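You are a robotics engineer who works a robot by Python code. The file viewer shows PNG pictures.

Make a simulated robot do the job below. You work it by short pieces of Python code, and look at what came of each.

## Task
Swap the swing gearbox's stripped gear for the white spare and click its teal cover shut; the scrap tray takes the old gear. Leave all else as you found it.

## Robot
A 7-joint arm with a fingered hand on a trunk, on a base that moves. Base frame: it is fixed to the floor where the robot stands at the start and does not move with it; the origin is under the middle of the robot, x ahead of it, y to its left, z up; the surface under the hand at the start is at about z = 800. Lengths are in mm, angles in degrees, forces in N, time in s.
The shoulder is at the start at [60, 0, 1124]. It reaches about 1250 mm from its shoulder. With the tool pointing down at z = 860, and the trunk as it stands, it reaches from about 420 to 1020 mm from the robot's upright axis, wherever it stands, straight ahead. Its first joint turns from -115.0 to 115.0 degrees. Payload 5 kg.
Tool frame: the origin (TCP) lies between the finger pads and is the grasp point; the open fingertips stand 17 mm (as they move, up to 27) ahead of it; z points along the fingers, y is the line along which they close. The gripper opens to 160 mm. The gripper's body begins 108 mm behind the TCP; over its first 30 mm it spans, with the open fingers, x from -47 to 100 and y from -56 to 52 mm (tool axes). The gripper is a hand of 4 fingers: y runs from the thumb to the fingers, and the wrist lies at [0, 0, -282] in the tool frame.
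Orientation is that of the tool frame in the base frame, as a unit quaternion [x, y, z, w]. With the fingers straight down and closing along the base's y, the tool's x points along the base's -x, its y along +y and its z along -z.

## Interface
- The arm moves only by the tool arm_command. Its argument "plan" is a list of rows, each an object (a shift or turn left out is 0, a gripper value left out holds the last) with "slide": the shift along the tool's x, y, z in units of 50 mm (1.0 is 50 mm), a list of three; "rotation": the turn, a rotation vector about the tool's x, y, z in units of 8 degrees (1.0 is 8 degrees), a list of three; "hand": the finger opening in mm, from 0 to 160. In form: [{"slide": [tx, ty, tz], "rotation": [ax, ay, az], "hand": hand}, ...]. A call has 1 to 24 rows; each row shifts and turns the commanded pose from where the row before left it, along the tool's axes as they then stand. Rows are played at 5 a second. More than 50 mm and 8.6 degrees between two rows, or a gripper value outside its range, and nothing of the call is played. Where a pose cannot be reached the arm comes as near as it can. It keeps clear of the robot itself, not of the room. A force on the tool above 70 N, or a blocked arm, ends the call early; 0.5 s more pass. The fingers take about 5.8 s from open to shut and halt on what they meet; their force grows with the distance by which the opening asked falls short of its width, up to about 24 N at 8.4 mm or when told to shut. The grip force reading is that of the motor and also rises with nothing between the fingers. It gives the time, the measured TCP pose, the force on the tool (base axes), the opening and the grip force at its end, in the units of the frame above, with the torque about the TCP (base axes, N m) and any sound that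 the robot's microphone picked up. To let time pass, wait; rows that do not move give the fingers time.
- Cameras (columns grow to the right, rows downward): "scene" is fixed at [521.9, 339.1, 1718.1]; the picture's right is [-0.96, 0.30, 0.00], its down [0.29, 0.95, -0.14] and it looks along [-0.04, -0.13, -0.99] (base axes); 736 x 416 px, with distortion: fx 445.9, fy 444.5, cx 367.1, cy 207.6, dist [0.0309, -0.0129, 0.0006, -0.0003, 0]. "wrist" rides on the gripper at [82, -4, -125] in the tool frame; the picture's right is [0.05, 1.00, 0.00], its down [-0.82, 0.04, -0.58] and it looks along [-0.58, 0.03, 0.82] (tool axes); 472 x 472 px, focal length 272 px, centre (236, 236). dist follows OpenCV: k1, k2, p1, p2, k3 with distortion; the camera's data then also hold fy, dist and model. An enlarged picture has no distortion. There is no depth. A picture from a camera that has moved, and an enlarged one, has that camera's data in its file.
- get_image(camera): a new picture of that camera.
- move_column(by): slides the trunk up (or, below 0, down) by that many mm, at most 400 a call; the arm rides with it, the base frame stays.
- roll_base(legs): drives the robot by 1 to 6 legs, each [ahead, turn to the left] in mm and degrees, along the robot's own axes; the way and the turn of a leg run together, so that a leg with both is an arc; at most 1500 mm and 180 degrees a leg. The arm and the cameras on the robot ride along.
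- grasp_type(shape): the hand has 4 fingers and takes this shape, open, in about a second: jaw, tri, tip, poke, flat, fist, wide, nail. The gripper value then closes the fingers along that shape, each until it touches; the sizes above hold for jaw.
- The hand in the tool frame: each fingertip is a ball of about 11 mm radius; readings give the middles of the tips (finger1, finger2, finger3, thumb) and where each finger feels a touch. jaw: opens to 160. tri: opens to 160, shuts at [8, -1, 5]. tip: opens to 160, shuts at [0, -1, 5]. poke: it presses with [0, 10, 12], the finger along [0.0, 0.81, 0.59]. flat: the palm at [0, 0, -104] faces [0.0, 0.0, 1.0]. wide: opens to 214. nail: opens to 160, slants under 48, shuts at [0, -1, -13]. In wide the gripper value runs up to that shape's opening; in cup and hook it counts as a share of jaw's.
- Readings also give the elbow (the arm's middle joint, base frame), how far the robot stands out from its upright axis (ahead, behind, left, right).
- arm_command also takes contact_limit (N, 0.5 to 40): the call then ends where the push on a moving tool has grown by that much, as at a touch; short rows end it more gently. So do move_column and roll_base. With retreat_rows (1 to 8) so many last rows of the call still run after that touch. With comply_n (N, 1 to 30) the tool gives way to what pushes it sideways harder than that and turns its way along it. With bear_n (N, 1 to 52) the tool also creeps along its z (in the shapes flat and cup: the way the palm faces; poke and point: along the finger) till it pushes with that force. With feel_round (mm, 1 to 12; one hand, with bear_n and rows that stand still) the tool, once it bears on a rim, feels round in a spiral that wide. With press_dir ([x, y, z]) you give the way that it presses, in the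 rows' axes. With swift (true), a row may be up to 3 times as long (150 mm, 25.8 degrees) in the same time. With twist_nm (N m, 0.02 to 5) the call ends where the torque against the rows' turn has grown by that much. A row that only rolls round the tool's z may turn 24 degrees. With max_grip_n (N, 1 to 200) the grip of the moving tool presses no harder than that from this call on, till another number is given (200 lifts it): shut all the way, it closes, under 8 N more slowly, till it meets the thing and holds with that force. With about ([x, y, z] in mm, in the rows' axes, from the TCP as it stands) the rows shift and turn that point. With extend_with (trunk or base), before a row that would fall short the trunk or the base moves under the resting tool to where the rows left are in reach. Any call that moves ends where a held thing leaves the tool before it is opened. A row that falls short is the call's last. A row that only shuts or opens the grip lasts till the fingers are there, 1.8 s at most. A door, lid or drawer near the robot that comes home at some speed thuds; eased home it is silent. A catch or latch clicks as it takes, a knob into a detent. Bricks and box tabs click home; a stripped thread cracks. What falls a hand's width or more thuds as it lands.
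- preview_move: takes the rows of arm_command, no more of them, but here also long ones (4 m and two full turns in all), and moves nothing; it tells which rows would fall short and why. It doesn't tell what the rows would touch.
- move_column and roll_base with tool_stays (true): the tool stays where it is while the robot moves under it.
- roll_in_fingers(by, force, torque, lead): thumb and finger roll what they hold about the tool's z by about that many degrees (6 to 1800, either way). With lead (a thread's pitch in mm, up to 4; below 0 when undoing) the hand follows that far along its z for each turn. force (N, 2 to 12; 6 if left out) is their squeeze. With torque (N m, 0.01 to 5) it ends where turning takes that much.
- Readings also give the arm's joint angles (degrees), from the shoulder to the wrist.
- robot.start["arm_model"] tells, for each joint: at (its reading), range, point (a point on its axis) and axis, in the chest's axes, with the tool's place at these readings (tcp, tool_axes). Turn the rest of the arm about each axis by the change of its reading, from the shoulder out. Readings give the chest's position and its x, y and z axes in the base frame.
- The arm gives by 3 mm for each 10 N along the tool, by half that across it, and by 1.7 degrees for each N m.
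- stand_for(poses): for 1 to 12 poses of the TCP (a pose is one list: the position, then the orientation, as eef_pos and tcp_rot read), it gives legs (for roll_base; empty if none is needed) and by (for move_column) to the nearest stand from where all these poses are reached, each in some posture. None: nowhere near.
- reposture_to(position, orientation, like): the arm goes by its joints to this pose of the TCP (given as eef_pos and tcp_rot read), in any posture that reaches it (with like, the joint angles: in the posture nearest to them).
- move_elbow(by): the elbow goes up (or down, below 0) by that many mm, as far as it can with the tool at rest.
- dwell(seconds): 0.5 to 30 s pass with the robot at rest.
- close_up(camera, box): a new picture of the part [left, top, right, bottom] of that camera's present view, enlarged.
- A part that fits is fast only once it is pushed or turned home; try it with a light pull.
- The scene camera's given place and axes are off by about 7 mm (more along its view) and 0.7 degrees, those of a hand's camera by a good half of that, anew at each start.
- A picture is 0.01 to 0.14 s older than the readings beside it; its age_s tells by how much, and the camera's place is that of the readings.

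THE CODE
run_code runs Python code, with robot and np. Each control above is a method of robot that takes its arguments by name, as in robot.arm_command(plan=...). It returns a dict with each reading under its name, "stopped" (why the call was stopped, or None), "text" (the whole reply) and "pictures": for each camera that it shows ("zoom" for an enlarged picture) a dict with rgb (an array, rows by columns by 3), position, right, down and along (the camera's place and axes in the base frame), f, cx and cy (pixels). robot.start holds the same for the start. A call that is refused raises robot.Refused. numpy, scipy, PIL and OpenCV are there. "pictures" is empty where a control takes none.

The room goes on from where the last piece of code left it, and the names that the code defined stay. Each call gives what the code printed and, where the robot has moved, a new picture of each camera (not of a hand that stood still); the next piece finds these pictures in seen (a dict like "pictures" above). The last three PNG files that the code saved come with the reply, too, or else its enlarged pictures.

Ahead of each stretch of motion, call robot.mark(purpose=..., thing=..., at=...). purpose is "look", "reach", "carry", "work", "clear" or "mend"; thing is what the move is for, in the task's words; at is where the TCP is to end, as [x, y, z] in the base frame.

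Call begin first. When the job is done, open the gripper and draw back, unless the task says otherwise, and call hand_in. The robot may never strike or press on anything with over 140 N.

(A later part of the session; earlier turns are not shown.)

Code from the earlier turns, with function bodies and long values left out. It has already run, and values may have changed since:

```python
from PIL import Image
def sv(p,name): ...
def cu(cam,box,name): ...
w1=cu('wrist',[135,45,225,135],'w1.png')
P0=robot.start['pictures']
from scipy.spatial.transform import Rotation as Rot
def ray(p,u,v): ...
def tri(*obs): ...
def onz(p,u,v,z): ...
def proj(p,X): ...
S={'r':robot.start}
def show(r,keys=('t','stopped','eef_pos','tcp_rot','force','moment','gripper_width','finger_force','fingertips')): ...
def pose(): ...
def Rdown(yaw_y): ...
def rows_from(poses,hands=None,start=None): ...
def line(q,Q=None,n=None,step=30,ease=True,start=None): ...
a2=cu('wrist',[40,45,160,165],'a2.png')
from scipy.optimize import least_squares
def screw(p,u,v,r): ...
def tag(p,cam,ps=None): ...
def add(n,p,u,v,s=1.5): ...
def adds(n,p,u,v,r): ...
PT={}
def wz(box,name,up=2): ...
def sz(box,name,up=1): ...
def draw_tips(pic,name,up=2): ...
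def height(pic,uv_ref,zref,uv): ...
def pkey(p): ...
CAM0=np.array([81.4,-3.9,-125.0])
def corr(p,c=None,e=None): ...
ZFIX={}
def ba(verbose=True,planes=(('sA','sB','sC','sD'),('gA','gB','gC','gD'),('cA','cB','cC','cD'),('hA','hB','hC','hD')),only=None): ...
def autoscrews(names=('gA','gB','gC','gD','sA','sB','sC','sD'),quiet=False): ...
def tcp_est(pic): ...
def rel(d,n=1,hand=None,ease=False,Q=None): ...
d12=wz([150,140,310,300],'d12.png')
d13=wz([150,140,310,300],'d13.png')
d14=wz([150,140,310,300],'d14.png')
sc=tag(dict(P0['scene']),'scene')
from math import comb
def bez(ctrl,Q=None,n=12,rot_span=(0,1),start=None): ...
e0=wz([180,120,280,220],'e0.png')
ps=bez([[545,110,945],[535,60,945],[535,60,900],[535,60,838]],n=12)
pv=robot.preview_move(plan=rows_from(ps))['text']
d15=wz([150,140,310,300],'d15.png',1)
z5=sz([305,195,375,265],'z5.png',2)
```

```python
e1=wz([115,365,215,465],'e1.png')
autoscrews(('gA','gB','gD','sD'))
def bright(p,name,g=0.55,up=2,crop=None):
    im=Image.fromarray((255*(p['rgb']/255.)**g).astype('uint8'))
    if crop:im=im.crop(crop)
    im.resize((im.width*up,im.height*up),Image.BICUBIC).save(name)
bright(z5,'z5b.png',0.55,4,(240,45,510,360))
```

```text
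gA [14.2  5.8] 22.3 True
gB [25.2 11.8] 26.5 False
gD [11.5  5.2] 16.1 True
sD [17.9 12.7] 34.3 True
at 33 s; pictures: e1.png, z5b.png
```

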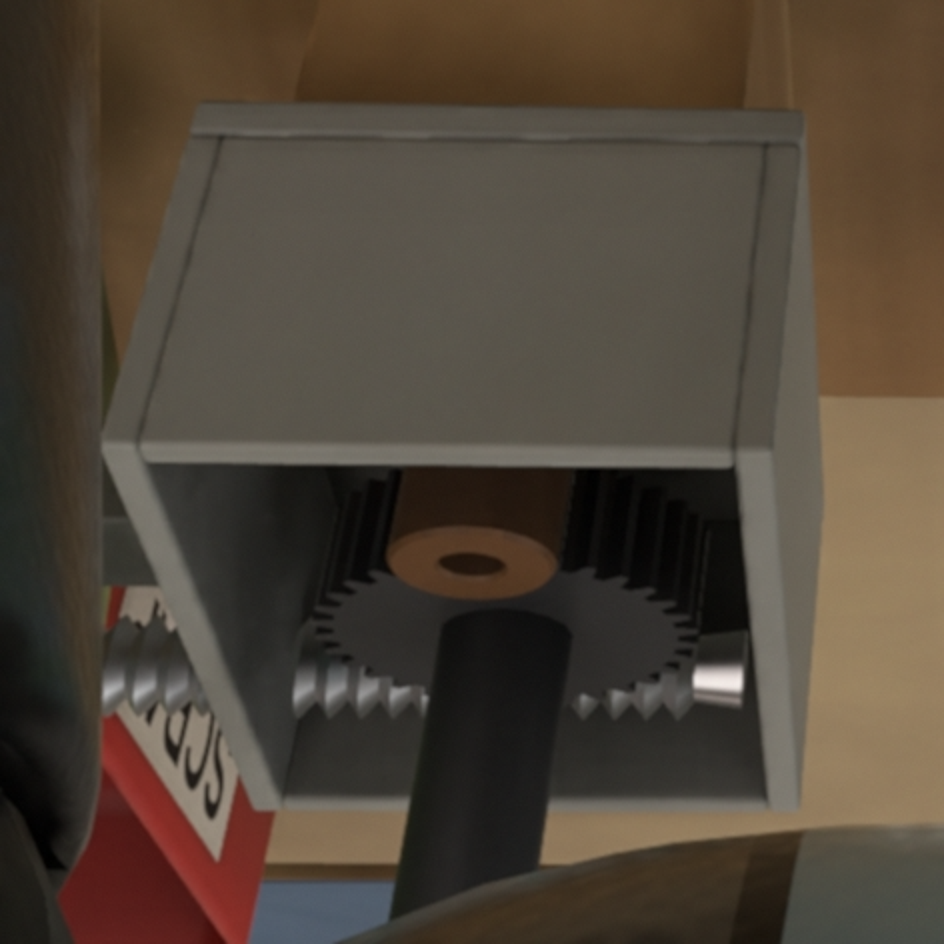

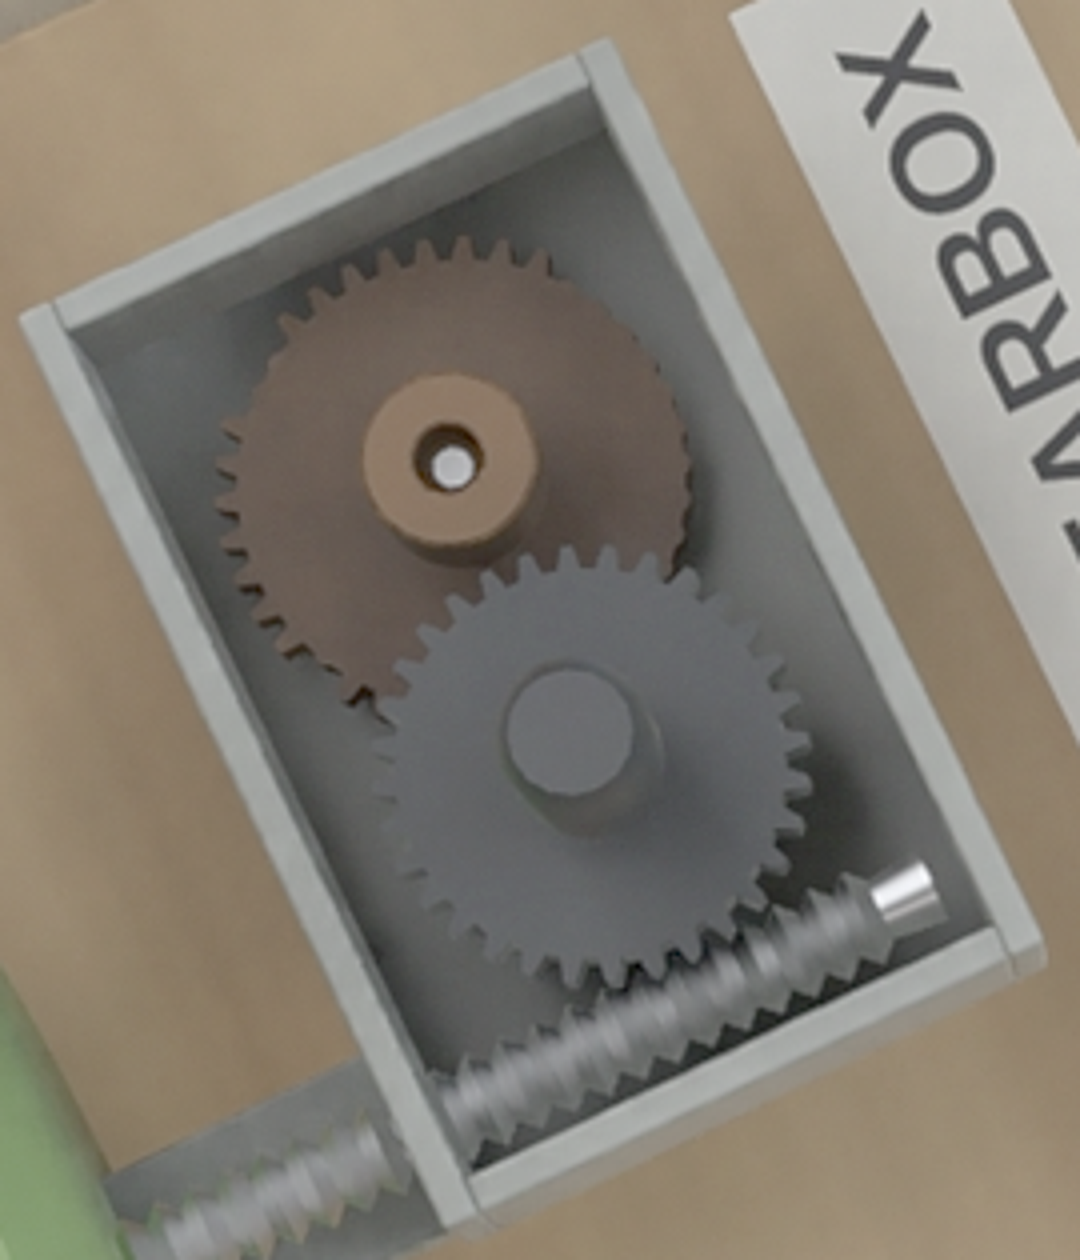

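```python
def z5c(u,v):return 240+u/4,45+v/4
for n,uv in [('hA',(610,37)),('hB',(17,317)),('hC',(448,1228)),('hD',(1046,944)),('old',(450,459)),('knob',(569,732))]:add(n,z5,*z5c(*uv),0.8)
for n,uv in [('hA',(772,447)),('hB',(101,440)),('hC',(252,811)),('hD',(801,811)),('old',(471.5,563))]:add(n,e1,uv[0]/2,uv[1]/2,1)
add('hA',e0,807/2,315/2,1);add('hB',e0,107/2,285/2,1)
ZFIX.clear()
ba()
def fit_circle(obs,x0,fix_xy=None):
    # horizontal circle (x,y,z,r) from outline points [(pic,u,v)]
    def res(x):
        c=x[:2] if fix_xy is None else np.array(fix_xy)
        return [np.linalg.norm(onz(corr(p),u,v,x[2])[:2]-c)-x[3] for p,u,v in obs]+list(1e-3*(x-x0))
    s=least_squares(res,np.array(x0,float));return s.x,s.fun[:len(obs)]
print('wheel',fit_circle([(z5,*z5c(*q)) for q in [(607,546),(813,748),(620,989),(372,745),(450,597),(795,872),(490,962)]]+[(e1,u/2,v/2) for u,v in [(313,625),(698,635),(592,567),(372,571),(645,684),(372,673)]],[550,254,865,18]))
print('old disc',fit_circle([(z5,*z5c(*q)) for q in [(463,236),(216,470),(280,318),(284,655),(547,253),(345,698)]]+[(e0,u/2,v/2) for u,v in [(216,512),(243,398),(302,350),(595,354)]],[554,226,855,21],fix_xy=PT['old'][:2]))
print('hub',fit_circle([(z5,*z5c(*q)) for q in [(362,459),(538,459),(450,372),(450,547)]]+[(e1,u/2,v/2) for u,v in [(386,560),(557,565),(472,526),(472,599)]]+[(e0,452/2,522/2)],[554,226,870,7]))
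print('spare disc',fit_circle([(w1,u,v) for u,v in [(149,271),(335,276),(240,167),(257,373)]]+[(a2,u,v) for u,v in [(132,250),(303,300),(245,356),(184,186)]],[693,80,817,21]))
print('spare hub',fit_circle([(w1,u,v) for u,v in [(197,285),(262,288),(229,249),(231,322)]]+[(a2,u,v) for u,v in [(159,283),(219,294),(184,258),(196,320)]],[693,80,835,7]))
```

```text
cost 22.26683695791881 77
{'wrist': array([ 3.84, -3.  , -0.17, -0.07,  0.21,  0.53]), 'scene': array([-6.58,  1.84, 12.51,  0.27, -0.07,  0.32])} [0.58 0.53 0.97 0.09 0.17 0.15 2.45 2.86 2.61 0.19 0.17 0.2 ]
tips [ 8.76  1.97 -2.59 -1.26]
[array([ 0.94, -0.08, -0.07,  0.04, -0.04,  0.05]), array([-0.51,  0.2 ,  0.05, -0.01,  0.04, -0.05]), array([ 0.51,  0.27,  0.42, -0.06, -0.04,  0.02]), array([-0.02, -0.  , -0.17,  0.03,  0.03, -0.02]), array([-1.07, -0.14, -0.14, -0.  ,  0.02,  0.04]), array([ 0.01, -0.24, -0.03,  0.  , -0.02, -0.01])]
blk [554.62 224.21 889.  ] [0.55 0.78 1.66] [[-0.8, 0.4], [0.3, 0.6], [0.7, -0.5]]
cA [532.29 200.75 877.26] [0.52 0.64 1.26] [[-1.4, 0.8], [0.5, -1.4], [-0.5, -0.4], [0.1, 0.9]]
cB [583.5  208.26 877.26] [0.51 0.62 1.26] [[-0.3, 0.5], [-0.9, -0.8], [0.3, 0.1], [-0.0, 0.7]]
cC [572.2  286.91 877.26] [0.66 0.85 1.25] [[-2.4, 1.0], [0.8, -0.5], [0.5, -0.4], [-0.0, 0.3]]
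cD [520.83 279.57 877.25] [0.68 0.87 1.25] [[0.6, -1.1], [1.5, -2.4], [-1.6, 0.0], [-0.5, 0.5]]
gA [504.79 172.05 813.93] [0.5  0.6  1.25] [[0.0, -0.1], [0.1, 0.2], [0.1, 0.0], [0.1, -0.3], [-0.3, 0.3], [0.1, -0.2]]
gB [687.29 198.32 813.91] [0.58 0.62 1.27] [[0.2, -0.0], [0.0, 0.1], [0.0, -0.0], [-0.1, 0.0], [0.1, 0.1], [-0.1, -0.2]]
gC [665.48 351.14 813.91] [1.03 1.06 1.27] [[0.0, 0.0]]
gD [482.8  324.83 813.89] [0.83 0.99 1.27] [[-0.0, -0.1], [-0.4, -0.1], [0.0, 0.4], [0.2, -0.5], [-0.2, 0.2]]
hA [532.14 200.29 873.63] [0.5  0.62 1.16] [[-0.3, -0.2], [-0.2, 0.3], [0.3, 0.2]]
hB [583.48 207.79 873.62] [0.49 0.59 1.17] [[0.4, 0.2], [-0.7, 0.4], [0.5, -0.4]]
hC [572.14 286.92 873.84] [0.66 0.78 1.18] [[-0.5, 0.5], [0.6, -0.9]]
hD [520.55 279.72 873.69] [0.66 0.81 1.17] [[0.2, -0.1], [-0.2, 0.0]]
hub [692.02  79.69 835.42] [0.65 0.65 1.84] [[-0.1, 0.2], [0.1, -0.1], [-0.1, -0.1]]
knob [550.71 254.55 895.95] [0.56 0.71 1.18] [[0.6, 1.3], [0.4, 0.4], [-0.2, -0.2], [-0.4, -0.0], [0.3, -0.7]]
m1 [612.71 267.67 902.99] [0.91 1.19 2.1 ] [[0.3, -0.0], [-0.1, 0.1]]
m2 [655.41 274.15 902.85] [0.99 1.18 1.77] [[0.5, 0.1], [-0.2, -0.5], [-0.3, 0.3]]
m3 [608.63 298.74 902.79] [0.94 1.29 1.96] [[0.1, -0.0], [-0.1, 0.0]]
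old [554.23 228.77 872.77] [0.54 0.68 1.17] [[-0.3, 0.1], [0.2, 0.0]]
sA [668.34  47.87 812.16] [0.55 0.56 1.33] [[-0.1, -0.1], [-0.0, 0.0], [0.2, -0.1]]
sB [723.84  55.89 812.15] [0.62 0.68 1.33] [[0.2, -0.0], [0.1, -0.0], [-0.2, 0.1]]
sC [715.87 111.38 812.15] [0.57 0.64 1.33] [[0.2, 0.0], [-0.1, -0.1], [-0.1, 0.2]]
sD [660.36 103.39 812.17] [0.48 0.52 1.32] [[0.0, -0.1], [-0.1, 0.0], [0.1, 0.1], [0.0, -0.1]]
wheel (array([550.63, 255.21, 868.69,  17.4 ]), array([ 0.3 ,  0.06,  0.26,  0.29,  0.43,  0.62, -0.02,  0.07, -0.2 ,
       -0.47, -0.39, -0.44, -0.51]))
old disc (array([554.  , 226.  , 858.17,  19.89]), array([-0.02, -0.05, -0.06,  0.12, -0.22, -0.02,  0.02,  0.74, -0.11,
       -0.41]))
hub (array([554.2 , 228.75, 872.81,   7.14]), array([-0.2 , -0.14, -0.18, -0.15, -0.05, -0.09,  0.39,  0.37,  0.04]))
spare disc (array([692.39,  79.63, 817.85,  20.34]), array([ 0.05, -0.2 , -0.05, -0.04,  0.28,  0.44, -0.18, -0.31]))
spare hub (array([692.16,  79.7 , 835.21,   6.9 ]), array([-0.08, -0.21,  0.01,  0.02, -0.04,  0.05,  0.09,  0.17]))
at 33 s; pictures: none, as the robot has not moved
```

```python
show(robot.arm_command(plan=rel([0,0,-21],n=9),contact_limit=2.5))
d16=wz([150,140,310,300],'d16.png');print(tcp_est(d16))
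```

```text
t: 35.1
eef_pos: [536.3, 60.4, 824.5]
tcp_rot: [0.758, -0.652, -0.002, -0.001]
force: [0.1, -0.9, 1.8]
moment: [0.0, -0.03, -0.01]
gripper_width: 14.8
finger_force: 24.3
shape: tip
fingertips: [[29.6, 95.4, 5.2], [-0.1, 14.7, 4.9], [-29.4, 94.7, 3.8], [0.6, -18.3, 2.7]]
touch: [-, [-0.8, 8.1, 5.4], -, [0.2, -7.6, 5.7]]
joint angles: [15.3, 33.6, 25.6, 130.8, -37.7, 22.7, -146.4]
elbow: [362.5, -60.8, 1514.7]
joints allow a turn about the tool's z of: [360.0, -50.0]
trunk travel left (down, up): [-479.0, 511.0]
robot x, y, heading: [-0.7, -2.5, -0.0]
stands out: [612.0, 310.0, 350.0, 350.0]
chest position: [0.6, 1.0, 1123.7]
chest axes: [[1.0, 0.0, 0.0], [0.0, 1.0, -0.0001], [0.0, 0.0001, 1.0]]
stopped in row 8: the force on the tool changed by as much as was asked; the commanded pose now lies on the row's line, as far along as the tool got
[534.06  60.12 825.46]
at 35 s; pictures: scene, wrist, d16.png
```

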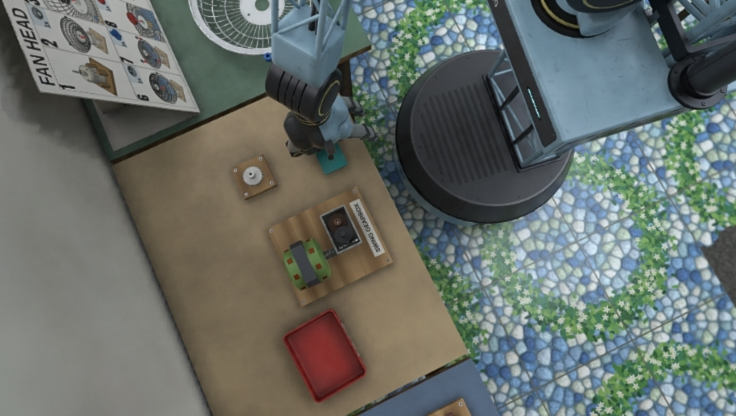

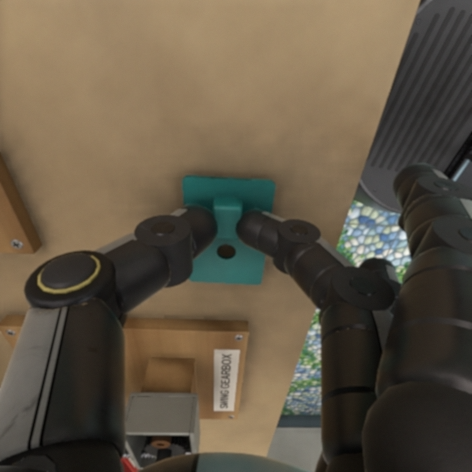

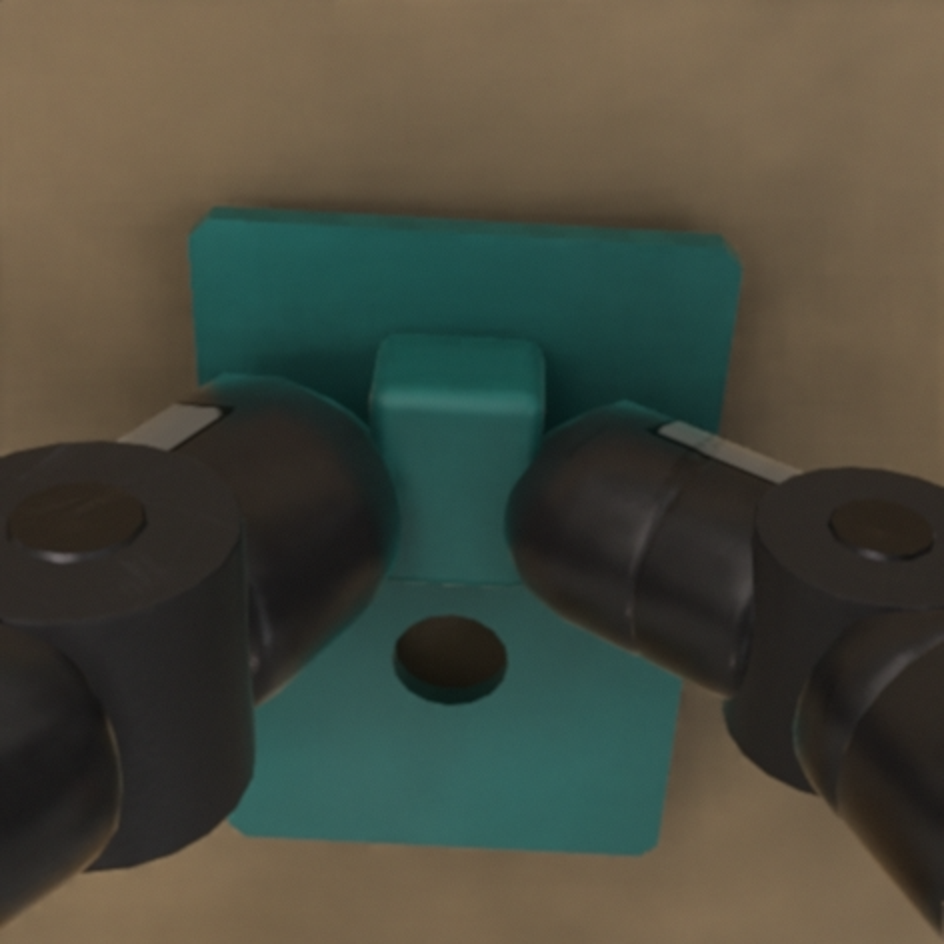

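```python
COVER_PARK=tcp_est(d16).copy()
robot.mark(purpose='clear',thing='teal cover',at=[535,60,845])
show(robot.arm_command(plan=[{'hand':19}]+rel([0,0,14],n=3,hand=[22,23,23],ease=True)))
d17=wz([150,120,310,280],'d17.png',1)
robot.mark(purpose='reach',thing='dark worm wheel that lies over the stripped gear',at=[550.3,254.8,894.5])
ps=bez([[535,60,950],[540,120,965],[550.3,254.8,965],[550.3,254.8,922]],Rdown(188.3),n=12)
print(np.array([p for p,_ in ps]))
show(robot.arm_command(plan=rows_from(ps)))
k1=wz([150,110,310,270],'k1.png');autoscrews(('gA','gB','gD'))
```

```text
t: 36.8
eef_pos: [535.6, 59.8, 837.5]
tcp_rot: [0.758, -0.652, -0.002, -0.001]
force: [-0.5, 0.0, -0.5]
moment: [0.0, 0.0, 0.01]
gripper_width: 23.5
finger_force: 0.1
shape: tip
fingertips: [[28.8, 121.0, -11.6], [0.2, 21.2, 5.5], [-29.5, 121.0, -12.2], [-0.3, -23.2, 4.6]]
joint angles: [16.9, 32.2, 27.6, 130.8, -36.2, 24.4, -147.8]
elbow: [348.9, -67.6, 1529.5]
joints allow a turn about the tool's z of: [360.0, -50.0]
trunk travel left (down, up): [-479.0, 511.0]
robot x, y, heading: [-0.7, -2.5, -0.0]
stands out: [615.0, 310.0, 350.0, 350.0]
chest position: [0.7, 1.1, 1123.7]
chest axes: [[1.0, 0.0, -0.0001], [0.0, 1.0, -0.0001], [0.0001, 0.0001, 1.0]]
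[[535.58  59.87 843.03]
 [535.56  60.72 858.29]
 [535.75  64.45 881.07]
 [536.48  75.18 907.84]
 [538.13  97.22 931.84]
 [540.53 128.36 946.86]
 [543.17 162.41 953.24]
 [545.7  195.13 953.3 ]
 [547.9  223.55 948.43]
 [549.51 244.51 939.13]
 [550.23 253.94 927.44]
 [550.3  254.8  922.  ]]
t: 39.7
eef_pos: [550.1, 254.8, 923.1]
tcp_rot: [0.757, -0.653, -0.002, -0.001]
force: [-0.4, 0.3, 0.6]
moment: [-0.01, 0.04, 0.02]
gripper_width: 22.6
finger_force: 0.1
shape: tip
fingertips: [[30.9, 123.4, -12.8], [0.1, 21.8, 7.3], [-29.7, 124.2, -13.9], [-0.1, -23.7, 4.6]]
joint angles: [3.8, 30.4, 37.9, 119.6, -29.0, 39.3, -135.1]
elbow: [343.4, 8.5, 1537.9]
joints allow a turn about the tool's z of: [360.0, -70.0]
trunk travel left (down, up): [-479.0, 511.0]
robot x, y, heading: [-0.7, -2.5, -0.0]
stands out: [631.0, 310.0, 350.0, 350.0]
chest position: [0.6, 1.1, 1123.8]
chest axes: [[1.0, 0.0, 0.0], [0.0, 1.0, -0.0002], [0.0, 0.0002, 1.0]]
gA [-2.   0.2] 33.0 True
gB [-2.9 -0.9] 37.8 True
gD [-35.2  28.5] 18.7 False
at 40 s; pictures: scene, wrist, d17.png, k1.png
```

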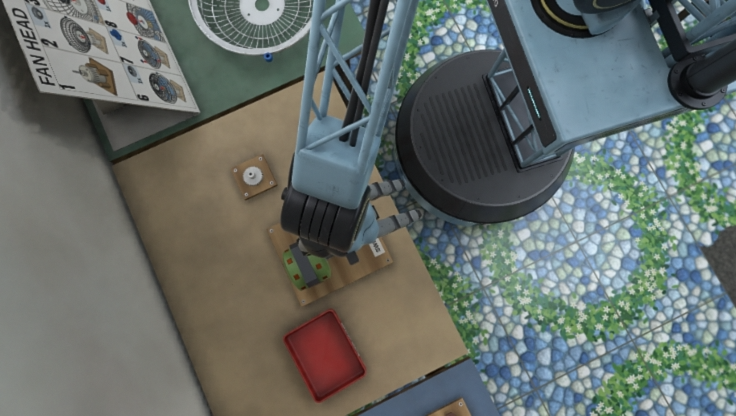

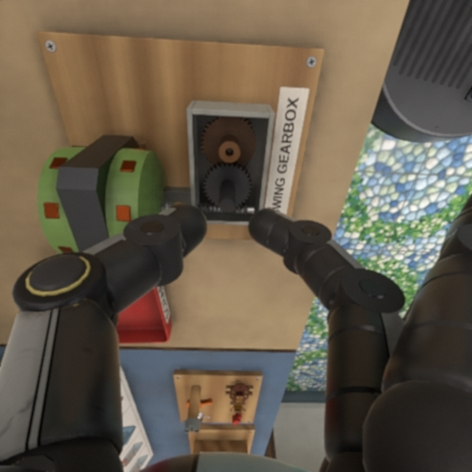

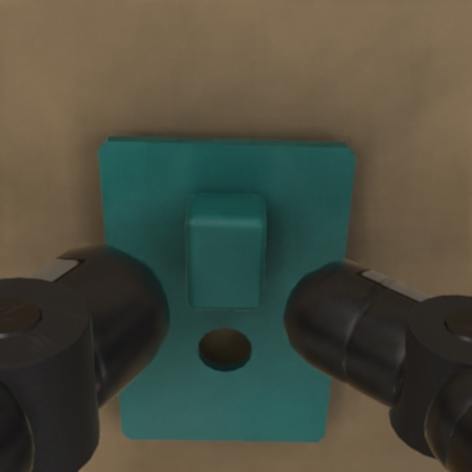

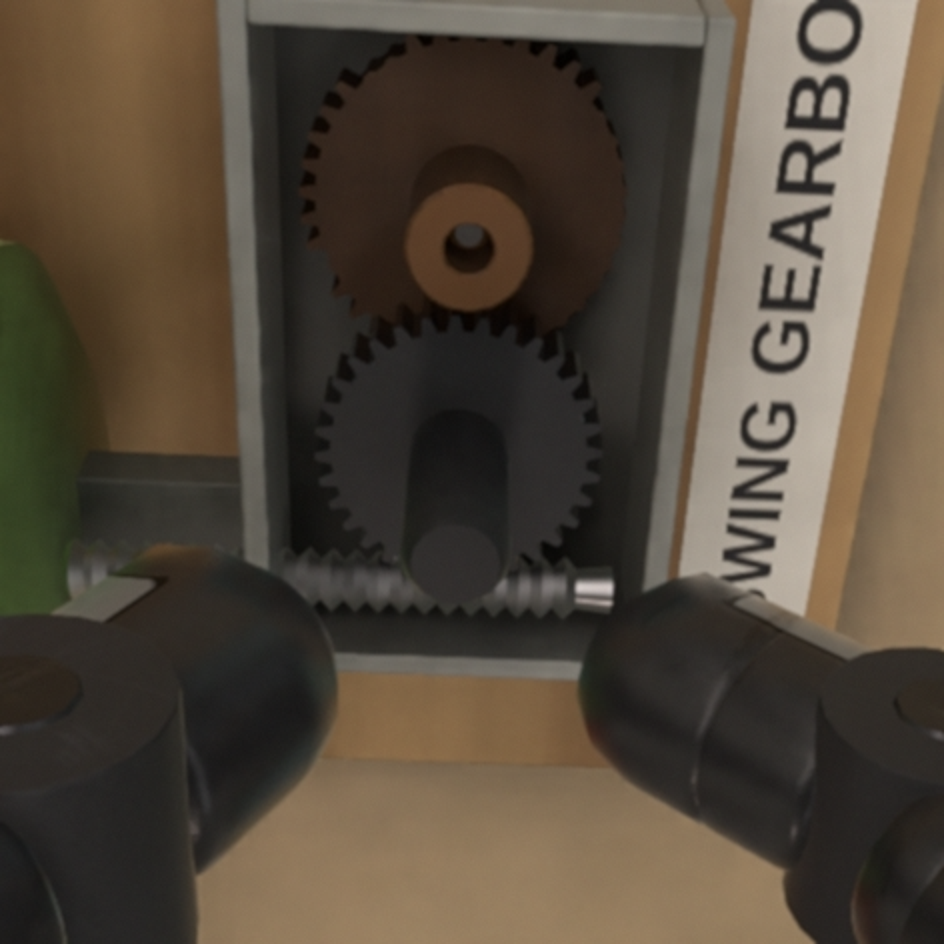

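```python
add('old',k1,469/2,246/2,0.8);add('knob',k1,456/2,564/2,1)
k2=wz([170,92,300,222],None);bright(k2,'k2.png')
ba(only=('old','knob','hA','hB','hC','hD','hub'))
print(tcp_est(k1))
print('wheel',fit_circle([(z5,*z5c(*q)) for q in [(607,546),(813,748),(620,989),(372,745),(450,597),(795,872),(490,962)]]+[(e1,u/2,v/2) for u,v in [(313,625),(698,635),(592,567),(372,571),(645,684),(372,673)]]+[(k1,u/2,v/2) for u,v in [(314,455),(603,465),(455,317),(355,357),(568,362),(345,532),(568,540)]],[550,254,865,18]))
def tool_pt(pic,u,v,z):
    # point in tool frame on the ray of pixel (u,v) with tool z given
    c=corr(pic,e=np.zeros(6));o,d=ray(c,u,v);R=pic['pose'][1]
    o=R.inv().apply(o-pic['position'])+CAM0;d=R.inv().apply(d);return o+d*(z-o[2])/d[2]
print('pinch mid',tool_pt(d14,453/2,521/2,4.5),tool_pt(k1,459/2,688/2,5.2))
```

```text
cost 23.83912886109914 81
{'wrist': array([ 3.9 , -2.97, -0.04, -0.07,  0.18,  0.56]), 'scene': array([-6.94,  1.64, 12.53,  0.25, -0.06,  0.35])} [0.56 0.52 0.95 0.08 0.16 0.15 2.43 2.78 2.52 0.18 0.17 0.19]
tips [ 8.49  2.01 -2.27 -1.57]
[array([ 0.95, -0.08, -0.07,  0.03, -0.03,  0.06]), array([-0.49,  0.21,  0.08, -0.01,  0.04, -0.04]), array([-0.22, -0.03, -0.1 ,  0.  ,  0.  , -0.03]), array([ 0.61,  0.3 ,  0.46, -0.05, -0.04,  0.02]), array([ 0.07,  0.02, -0.13,  0.03,  0.03, -0.01]), array([-0.97, -0.15, -0.15, -0.01,  0.02,  0.04]), array([ 0.01, -0.25, -0.03,  0.  , -0.03, -0.01])]
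hA [532.23 200.36 873.54] [0.46 0.57 1.13] [[-0.2, -0.2], [-0.2, 0.3], [0.2, 0.1]]
hB [583.57 207.83 873.53] [0.45 0.55 1.14] [[0.4, 0.3], [-0.7, 0.5], [0.5, -0.4]]
hC [572.3  286.94 873.75] [0.61 0.73 1.16] [[-0.5, 0.5], [0.6, -0.9]]
hD [520.71 279.77 873.6 ] [0.61 0.75 1.15] [[0.2, -0.1], [-0.2, 0.0]]
hub [692.03  79.67 835.33] [0.65 0.65 1.82] [[-0.1, 0.2], [0.0, -0.1], [-0.1, -0.1]]
knob [550.85 254.64 896.01] [0.52 0.66 1.16] [[0.6, 1.5], [0.5, 0.7], [-0.4, 0.1], [-0.5, 0.3], [0.4, -0.5], [0.4, -1.0]]
old [554.39 228.64 872.71] [0.48 0.6  1.15] [[-0.5, -0.4], [-0.0, -0.2], [0.2, 0.5]]
[550.46 255.23 923.86]
wheel (array([550.79, 255.31, 868.59,  17.45]), array([ 0.32,  0.02,  0.14,  0.25,  0.43,  0.54, -0.14, -0.01, -0.22,
       -0.48, -0.44, -0.49, -0.6 ,  0.18, -0.01, -0.04, -0.03,  0.08,
        0.3 ,  0.2 ]))
pinch mid [-1.06 -0.38  4.5 ] [-0.46  0.27  5.2 ]
at 40 s; pictures: k2.png
```

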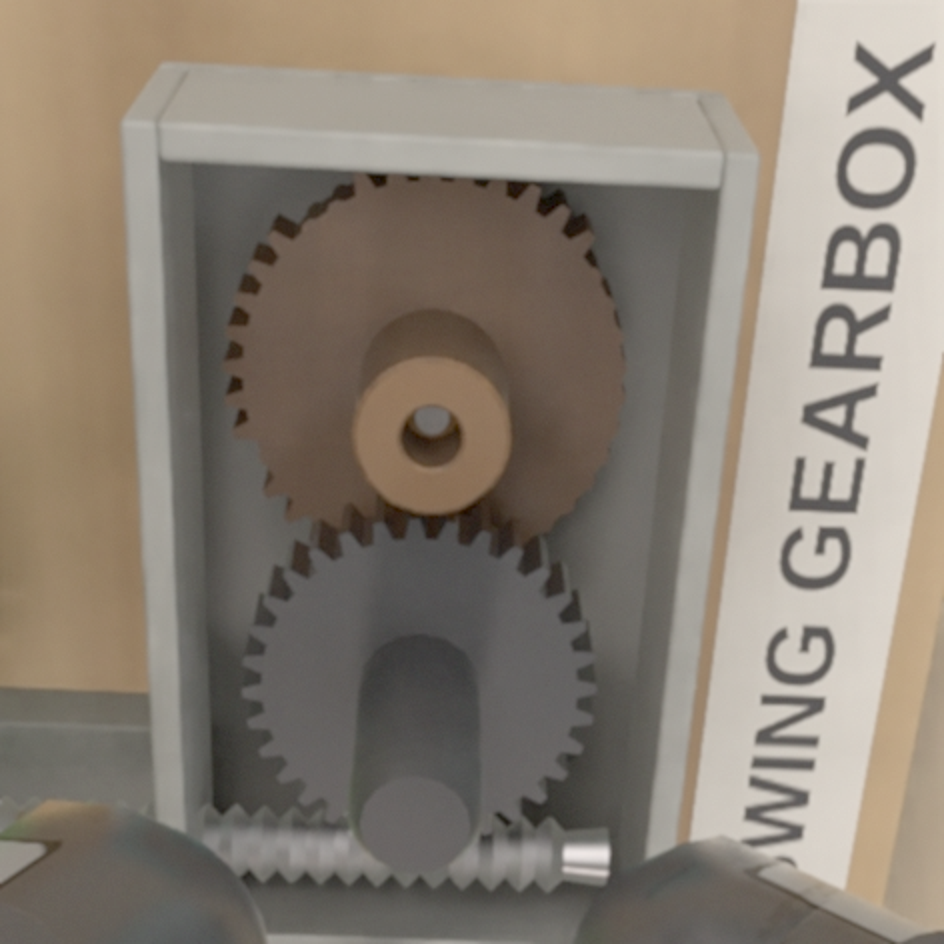

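```python
def goto(target,cur,**k):
    return rel(np.array(target,float)-cur,**k)
show(robot.arm_command(plan=goto([550.7,254.8,894.8],tcp_est(k1),n=5,ease=True,hand=[22,21,20,19,19]),contact_limit=5))
k3=wz([150,120,310,280],'k3.png');print(tcp_est(k3))
def tool_of(pic,X):
    c=corr(pic);return pic['pose'][1].inv().apply(np.array(X)-tcp_est(pic))
print(2*proj(corr(k3),[550.8,255.1,896]),2*proj(corr(k3),PT['old']),2*proj(corr(k3),[550.8,255.1,890]))
```

```text
t: 41.4
eef_pos: [550.4, 254.2, 892.8]
tcp_rot: [0.757, -0.653, -0.002, -0.001]
force: [0.9, 0.7, 0.0]
moment: [-0.03, -0.02, -0.01]
gripper_width: 19.8
finger_force: 0.0
shape: tip
fingertips: [[30.0, 121.0, -12.1], [0.2, 21.1, 6.0], [-29.7, 124.2, -13.9], [-0.3, -22.4, 3.8]]
joint angles: [1.9, 32.9, 35.6, 120.1, -31.7, 36.5, -132.9]
elbow: [361.1, 17.8, 1524.3]
joints allow a turn about the tool's z of: [360.0, -70.0]
trunk travel left (down, up): [-479.0, 511.0]
robot x, y, heading: [-0.7, -2.5, -0.0]
stands out: [629.0, 310.0, 350.0, 350.0]
chest position: [0.7, 1.1, 1123.7]
chest axes: [[1.0, 0.0, -0.0001], [0.0, 1.0, -0.0002], [0.0001, 0.0002, 1.0]]
[551.18 254.86 894.16]
[455.94 669.76] [471.1  296.88] [456.87 633.63]
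at 41 s; pictures: scene, wrist, k3.png
```

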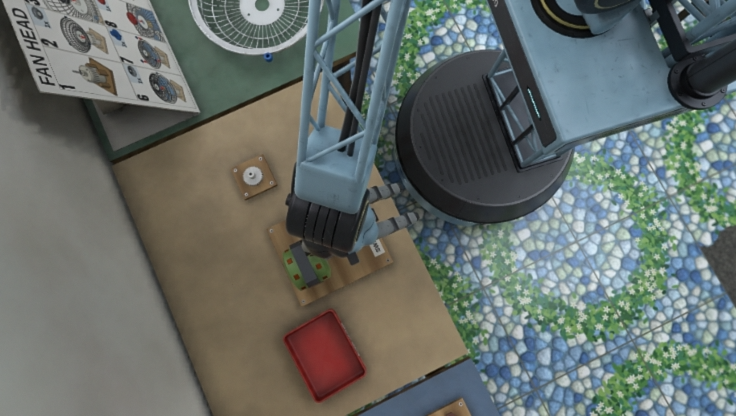

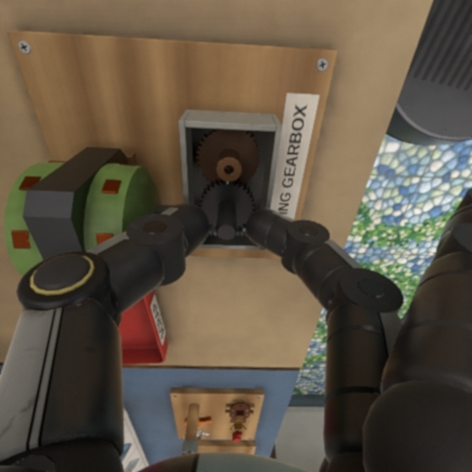

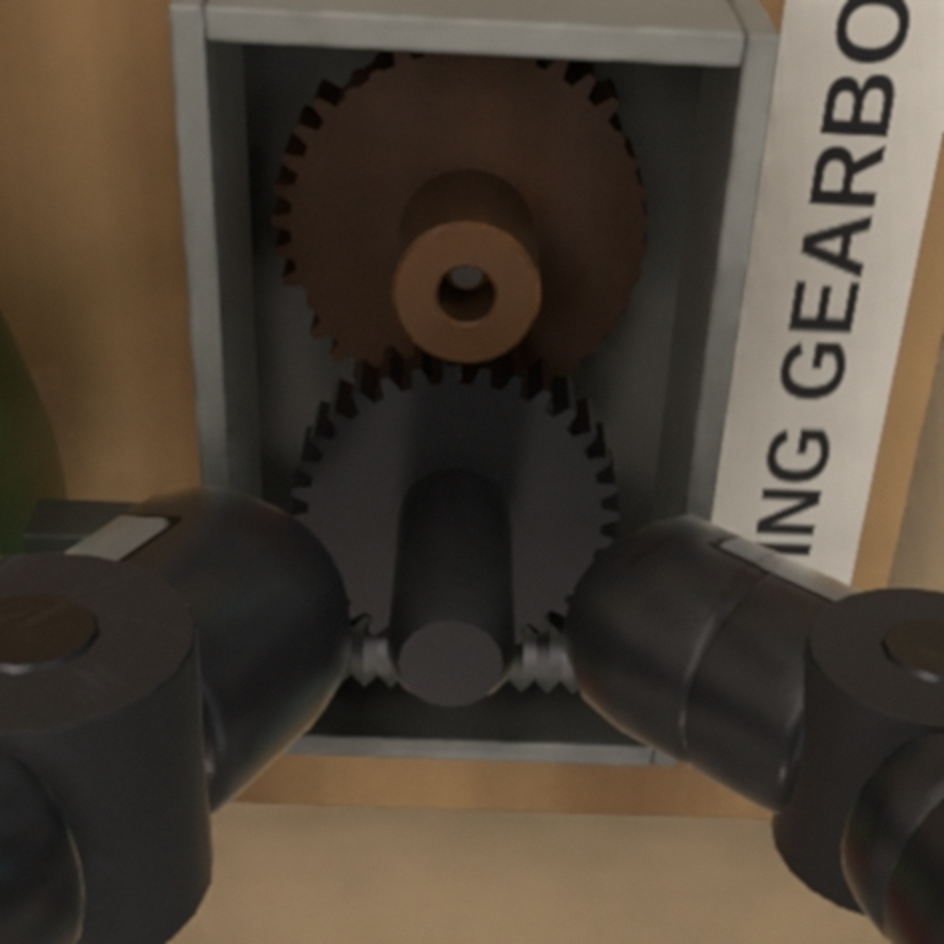

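```python
show(robot.arm_command(plan=[{'hand':0}],max_grip_n=14))
k4=wz([150,120,310,280],None);bright(k4,'k4.png');autoscrews(('gA','gB'));print(tcp_est(k4))
assert 7<S['r']['gripper_width']<15 and 'touch' in S['r']
robot.mark(purpose='carry',thing='dark worm wheel',at=[551,255,935])
show(robot.arm_command(plan=rel([0,0,42],n=9,ease=True),contact_limit=6))
k5=wz([150,120,310,280],None);bright(k5,'k5.png');print(tcp_est(k5))
```

```text
t: 42.9
eef_pos: [550.3, 254.1, 892.9]
tcp_rot: [0.757, -0.653, -0.002, -0.001]
force: [-1.2, 0.4, 0.9]
mean force: [-0.11, 0.24, 0.17]
moment: [0.02, 0.0, -0.01]
gripper_width: 8.4
finger_force: 14.4
shape: tip
fingertips: [[30.4, 106.6, -1.5], [0.9, 14.4, 5.6], [-30.0, 109.3, -2.8], [-0.6, -16.0, 3.6]]
touch: [-, [0.0, 6.7, 5.9], -, [0.5, -5.5, 4.4]]
joint angles: [1.9, 32.9, 35.6, 120.1, -31.7, 36.5, -132.9]
elbow: [361.1, 17.8, 1524.3]
joints allow a turn about the tool's z of: [360.0, -70.0]
trunk travel left (down, up): [-479.0, 511.0]
robot x, y, heading: [-0.7, -2.5, -0.0]
stands out: [625.0, 310.0, 350.0, 350.0]
chest position: [0.7, 1.1, 1123.7]
chest axes: [[1.0, 0.0, -0.0001], [0.0, 1.0, -0.0001], [0.0001, 0.0001, 1.0]]
gA [-3.  -6.5] 37.6 True
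gB [-4.4 -2.8] 44.3 True
[551.08 254.86 894.26]
t: 45.2
eef_pos: [549.5, 254.9, 935.9]
tcp_rot: [0.757, -0.653, -0.002, -0.001]
force: [-0.2, -0.5, 0.2]
moment: [-0.02, 0.02, -0.05]
gripper_width: 8.1
finger_force: 13.9
shape: tip
fingertips: [[29.7, 94.4, 4.7], [0.9, 14.4, 5.6], [-29.8, 94.0, 5.9], [-0.6, -16.0, 3.6]]
touch: [-, [0.2, 6.4, 5.3], -, [-0.1, -6.6, 4.6]]
joint angles: [3.9, 29.1, 37.9, 119.3, -27.2, 40.3, -136.7]
elbow: [333.4, 6.9, 1546.5]
joints allow a turn about the tool's z of: [360.0, -70.0]
trunk travel left (down, up): [-479.0, 511.0]
robot x, y, heading: [-0.7, -2.5, -0.0]
stands out: [625.0, 310.0, 350.0, 350.0]
chest position: [0.7, 1.0, 1124.1]
chest axes: [[1.0, 0.0, -0.0001], [0.0, 1.0, -0.0001], [0.0001, 0.0001, 1.0]]
[549.98 253.96 936.56]
at 45 s; pictures: scene, wrist, k4.png, k5.png
```

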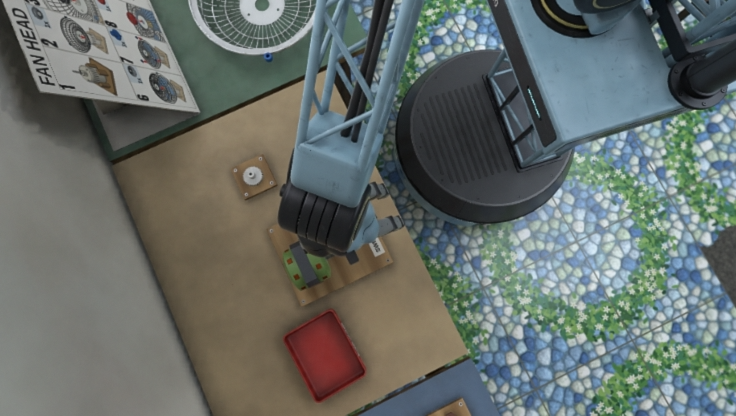

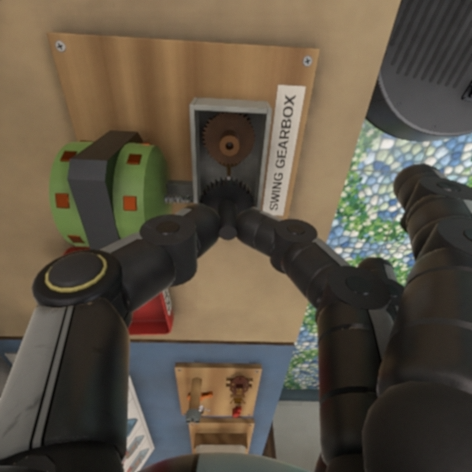

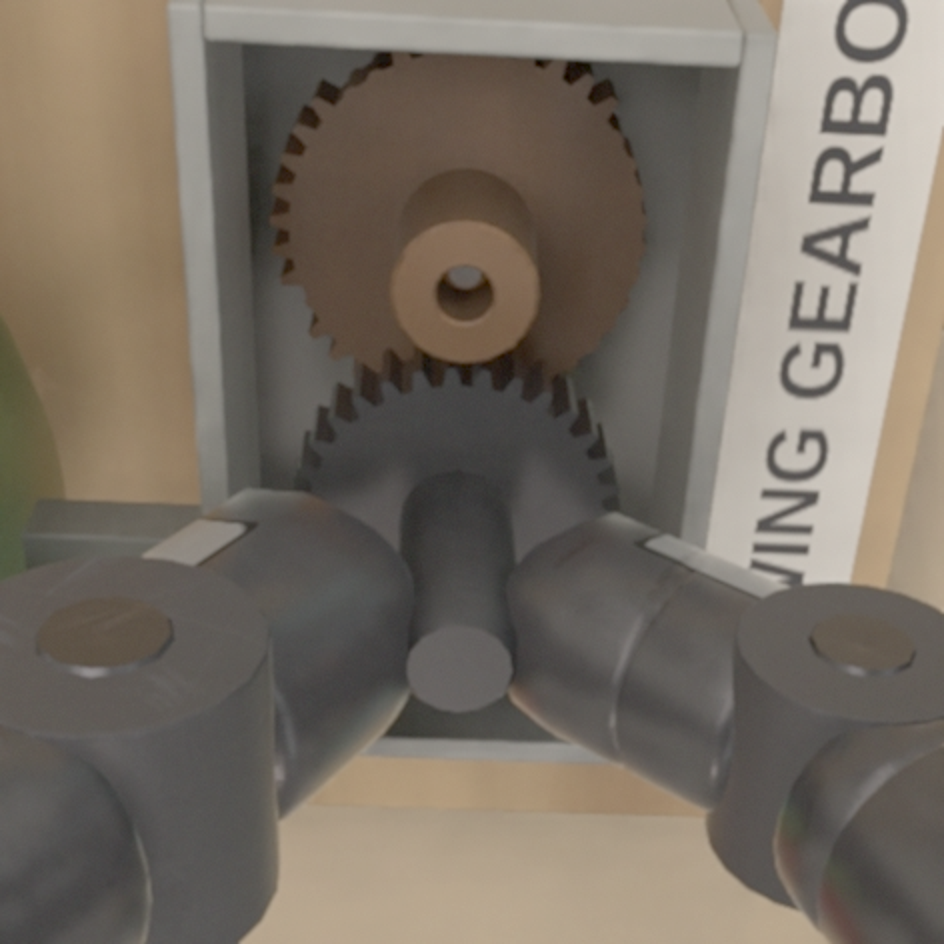

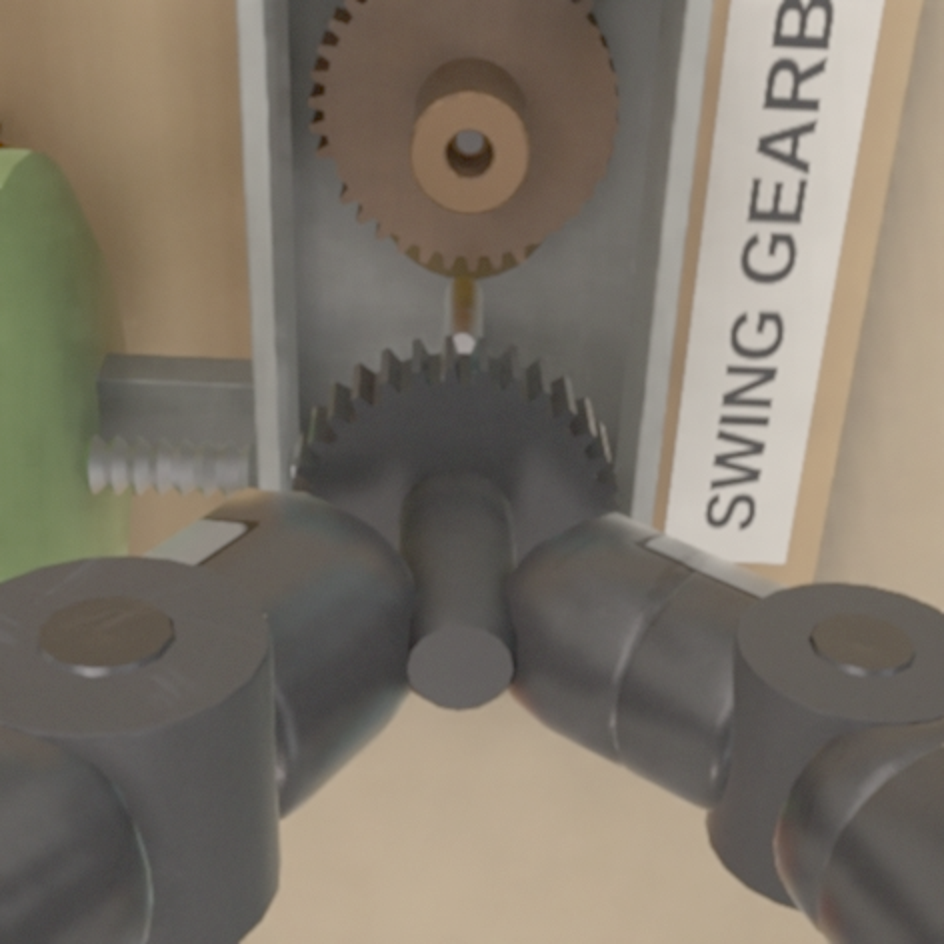

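```python
autoscrews(('gA','gB'));add('old',k5,470/2,152.5/2,0.8);add('old',k4,465.5/2,293.5/2,0.8)
k6=wz([190,125,270,205],None);bright(k6,'k6.png')
WHEEL_HOME=tcp_est(k4).copy()
robot.mark(purpose='carry',thing='dark worm wheel',at=[505,388,846])
ps=bez([[520,345,942],[505,388,942],[505,388,905],[505,388,858]],n=11)
print(np.array([p for p,_ in ps]))
pv=robot.preview_move(plan=rows_from(ps))['text'];assert pv.startswith('every row'),pv
show(robot.arm_command(plan=rows_from(ps)))
k7=wz([150,120,310,280],None);bright(k7,'k7.png');print(tcp_est(k7))
```

```text
gA [ 8.4 -9.7] 31.1 True
gB [ 6.5 -8.1] 35.5 True
[[548.07 259.26 936.19]
 [544.15 271.21 936.95]
 [538.26 289.08 937.9 ]
 [530.94 311.17 938.45]
 [522.73 335.75 937.35]
 [514.38 360.53 931.66]
 [507.93 379.49 915.87]
 [505.53 386.48 893.97]
 [505.05 387.86 875.2 ]
 [505.   388.   862.6 ]
 [505.   388.   858.  ]]
t: 47.9
eef_pos: [506.3, 387.7, 856.4]
tcp_rot: [0.758, -0.652, -0.002, -0.001]
force: [0.2, 0.9, -1.0]
moment: [0.02, 0.0, -0.01]
gripper_width: 8.1
finger_force: 14.2
shape: tip
fingertips: [[29.7, 94.4, 4.7], [0.9, 14.4, 5.6], [-29.8, 94.0, 5.9], [-0.6, -16.0, 3.6]]
touch: [-, [-0.1, 6.5, 4.6], -, [0.2, -5.7, 3.3]]
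joint angles: [-15.0, 38.8, 32.5, 114.8, -34.4, 36.1, -118.1]
elbow: [385.2, 112.4, 1490.9]
joints allow a turn about the tool's z of: [360.0, -80.0]
trunk travel left (down, up): [-479.0, 511.0]
robot x, y, heading: [-0.7, -2.5, -0.0]
stands out: [581.0, 310.0, 453.0, 350.0]
chest position: [0.6, 1.1, 1124.1]
chest axes: [[1.0, 0.0001, 0.0], [-0.0001, 1.0, -0.0002], [0.0, 0.0002, 1.0]]
[506.06 388.22 858.46]
at 48 s; pictures: scene, wrist, k6.png, k7.png
```

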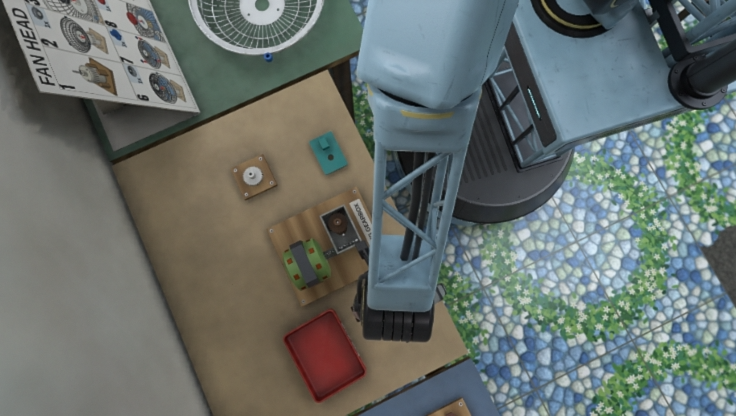

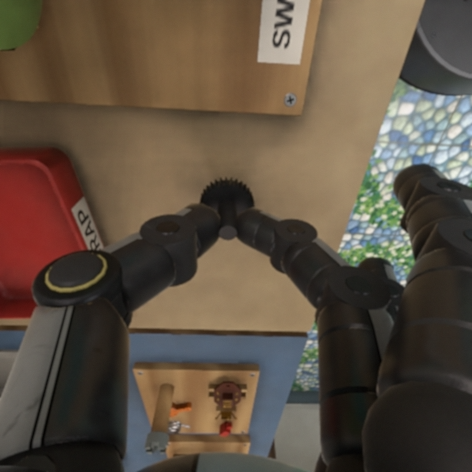

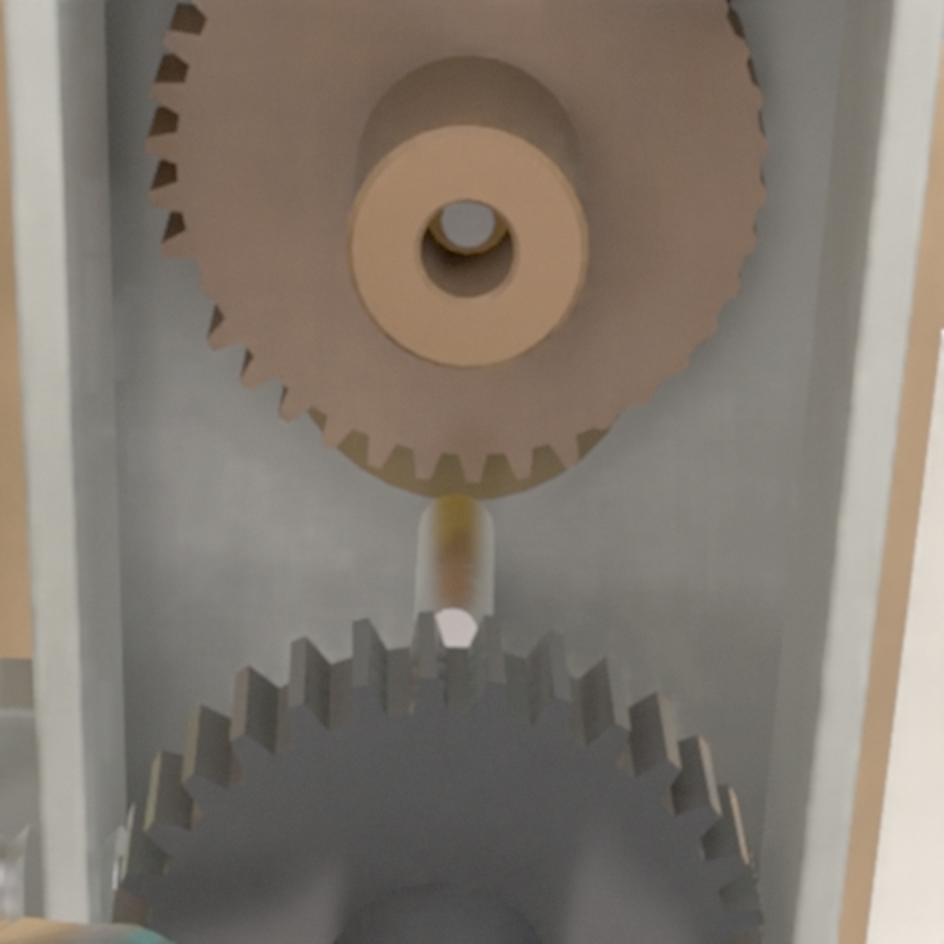

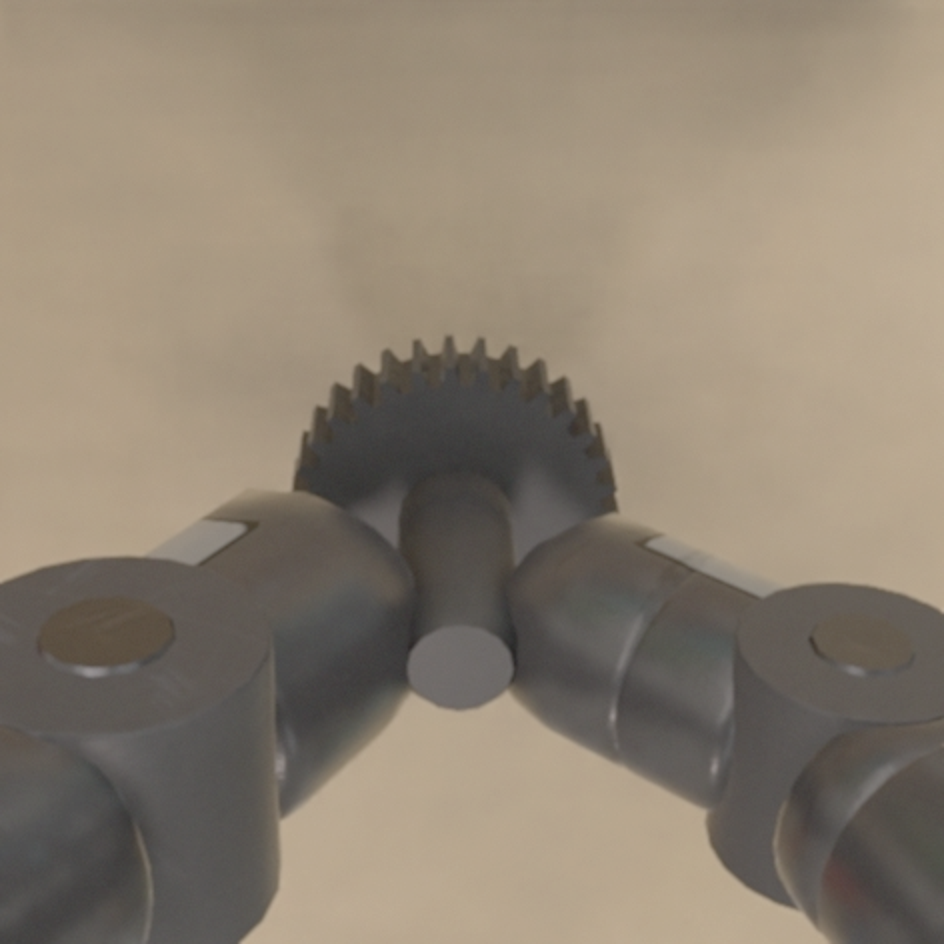

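```python
zc1=sz([295,118,365,188],'zc1.png',1)
show(robot.arm_command(plan=rel([0,0,-18],n=9),contact_limit=2))
k8=wz([150,120,310,280],None);bright(k8,'k8.png',up=1);print(tcp_est(k8))
```

```text
t: 50.1
eef_pos: [507.8, 386.5, 843.6]
tcp_rot: [0.757, -0.653, -0.002, -0.001]
force: [0.1, -1.0, 1.6]
moment: [0.03, -0.03, 0.0]
gripper_width: 8.1
finger_force: 13.9
shape: tip
fingertips: [[29.7, 94.4, 4.7], [0.9, 14.4, 5.6], [-29.8, 94.0, 5.9], [-0.6, -16.0, 3.6]]
touch: [-, [0.3, 5.4, 5.2], -, [0.5, -5.7, 4.3]]
joint angles: [-15.7, 40.0, 31.6, 114.7, -35.4, 35.0, -117.3]
elbow: [391.3, 113.3, 1481.5]
joints allow a turn about the tool's z of: [360.0, -80.0]
trunk travel left (down, up): [-479.0, 511.0]
robot x, y, heading: [-0.7, -2.5, -0.0]
stands out: [582.0, 310.0, 452.0, 350.0]
chest position: [0.7, 1.1, 1124.1]
chest axes: [[1.0, 0.0, -0.0001], [0.0, 1.0, -0.0002], [0.0001, 0.0002, 1.0]]
stopped in row 8: the force on the tool changed by as much as was asked; the commanded pose now lies on the row's line, as far along as the tool got
[507.28 387.76 844.86]
at 50 s; pictures: scene, wrist, zc1.png, k8.png
```

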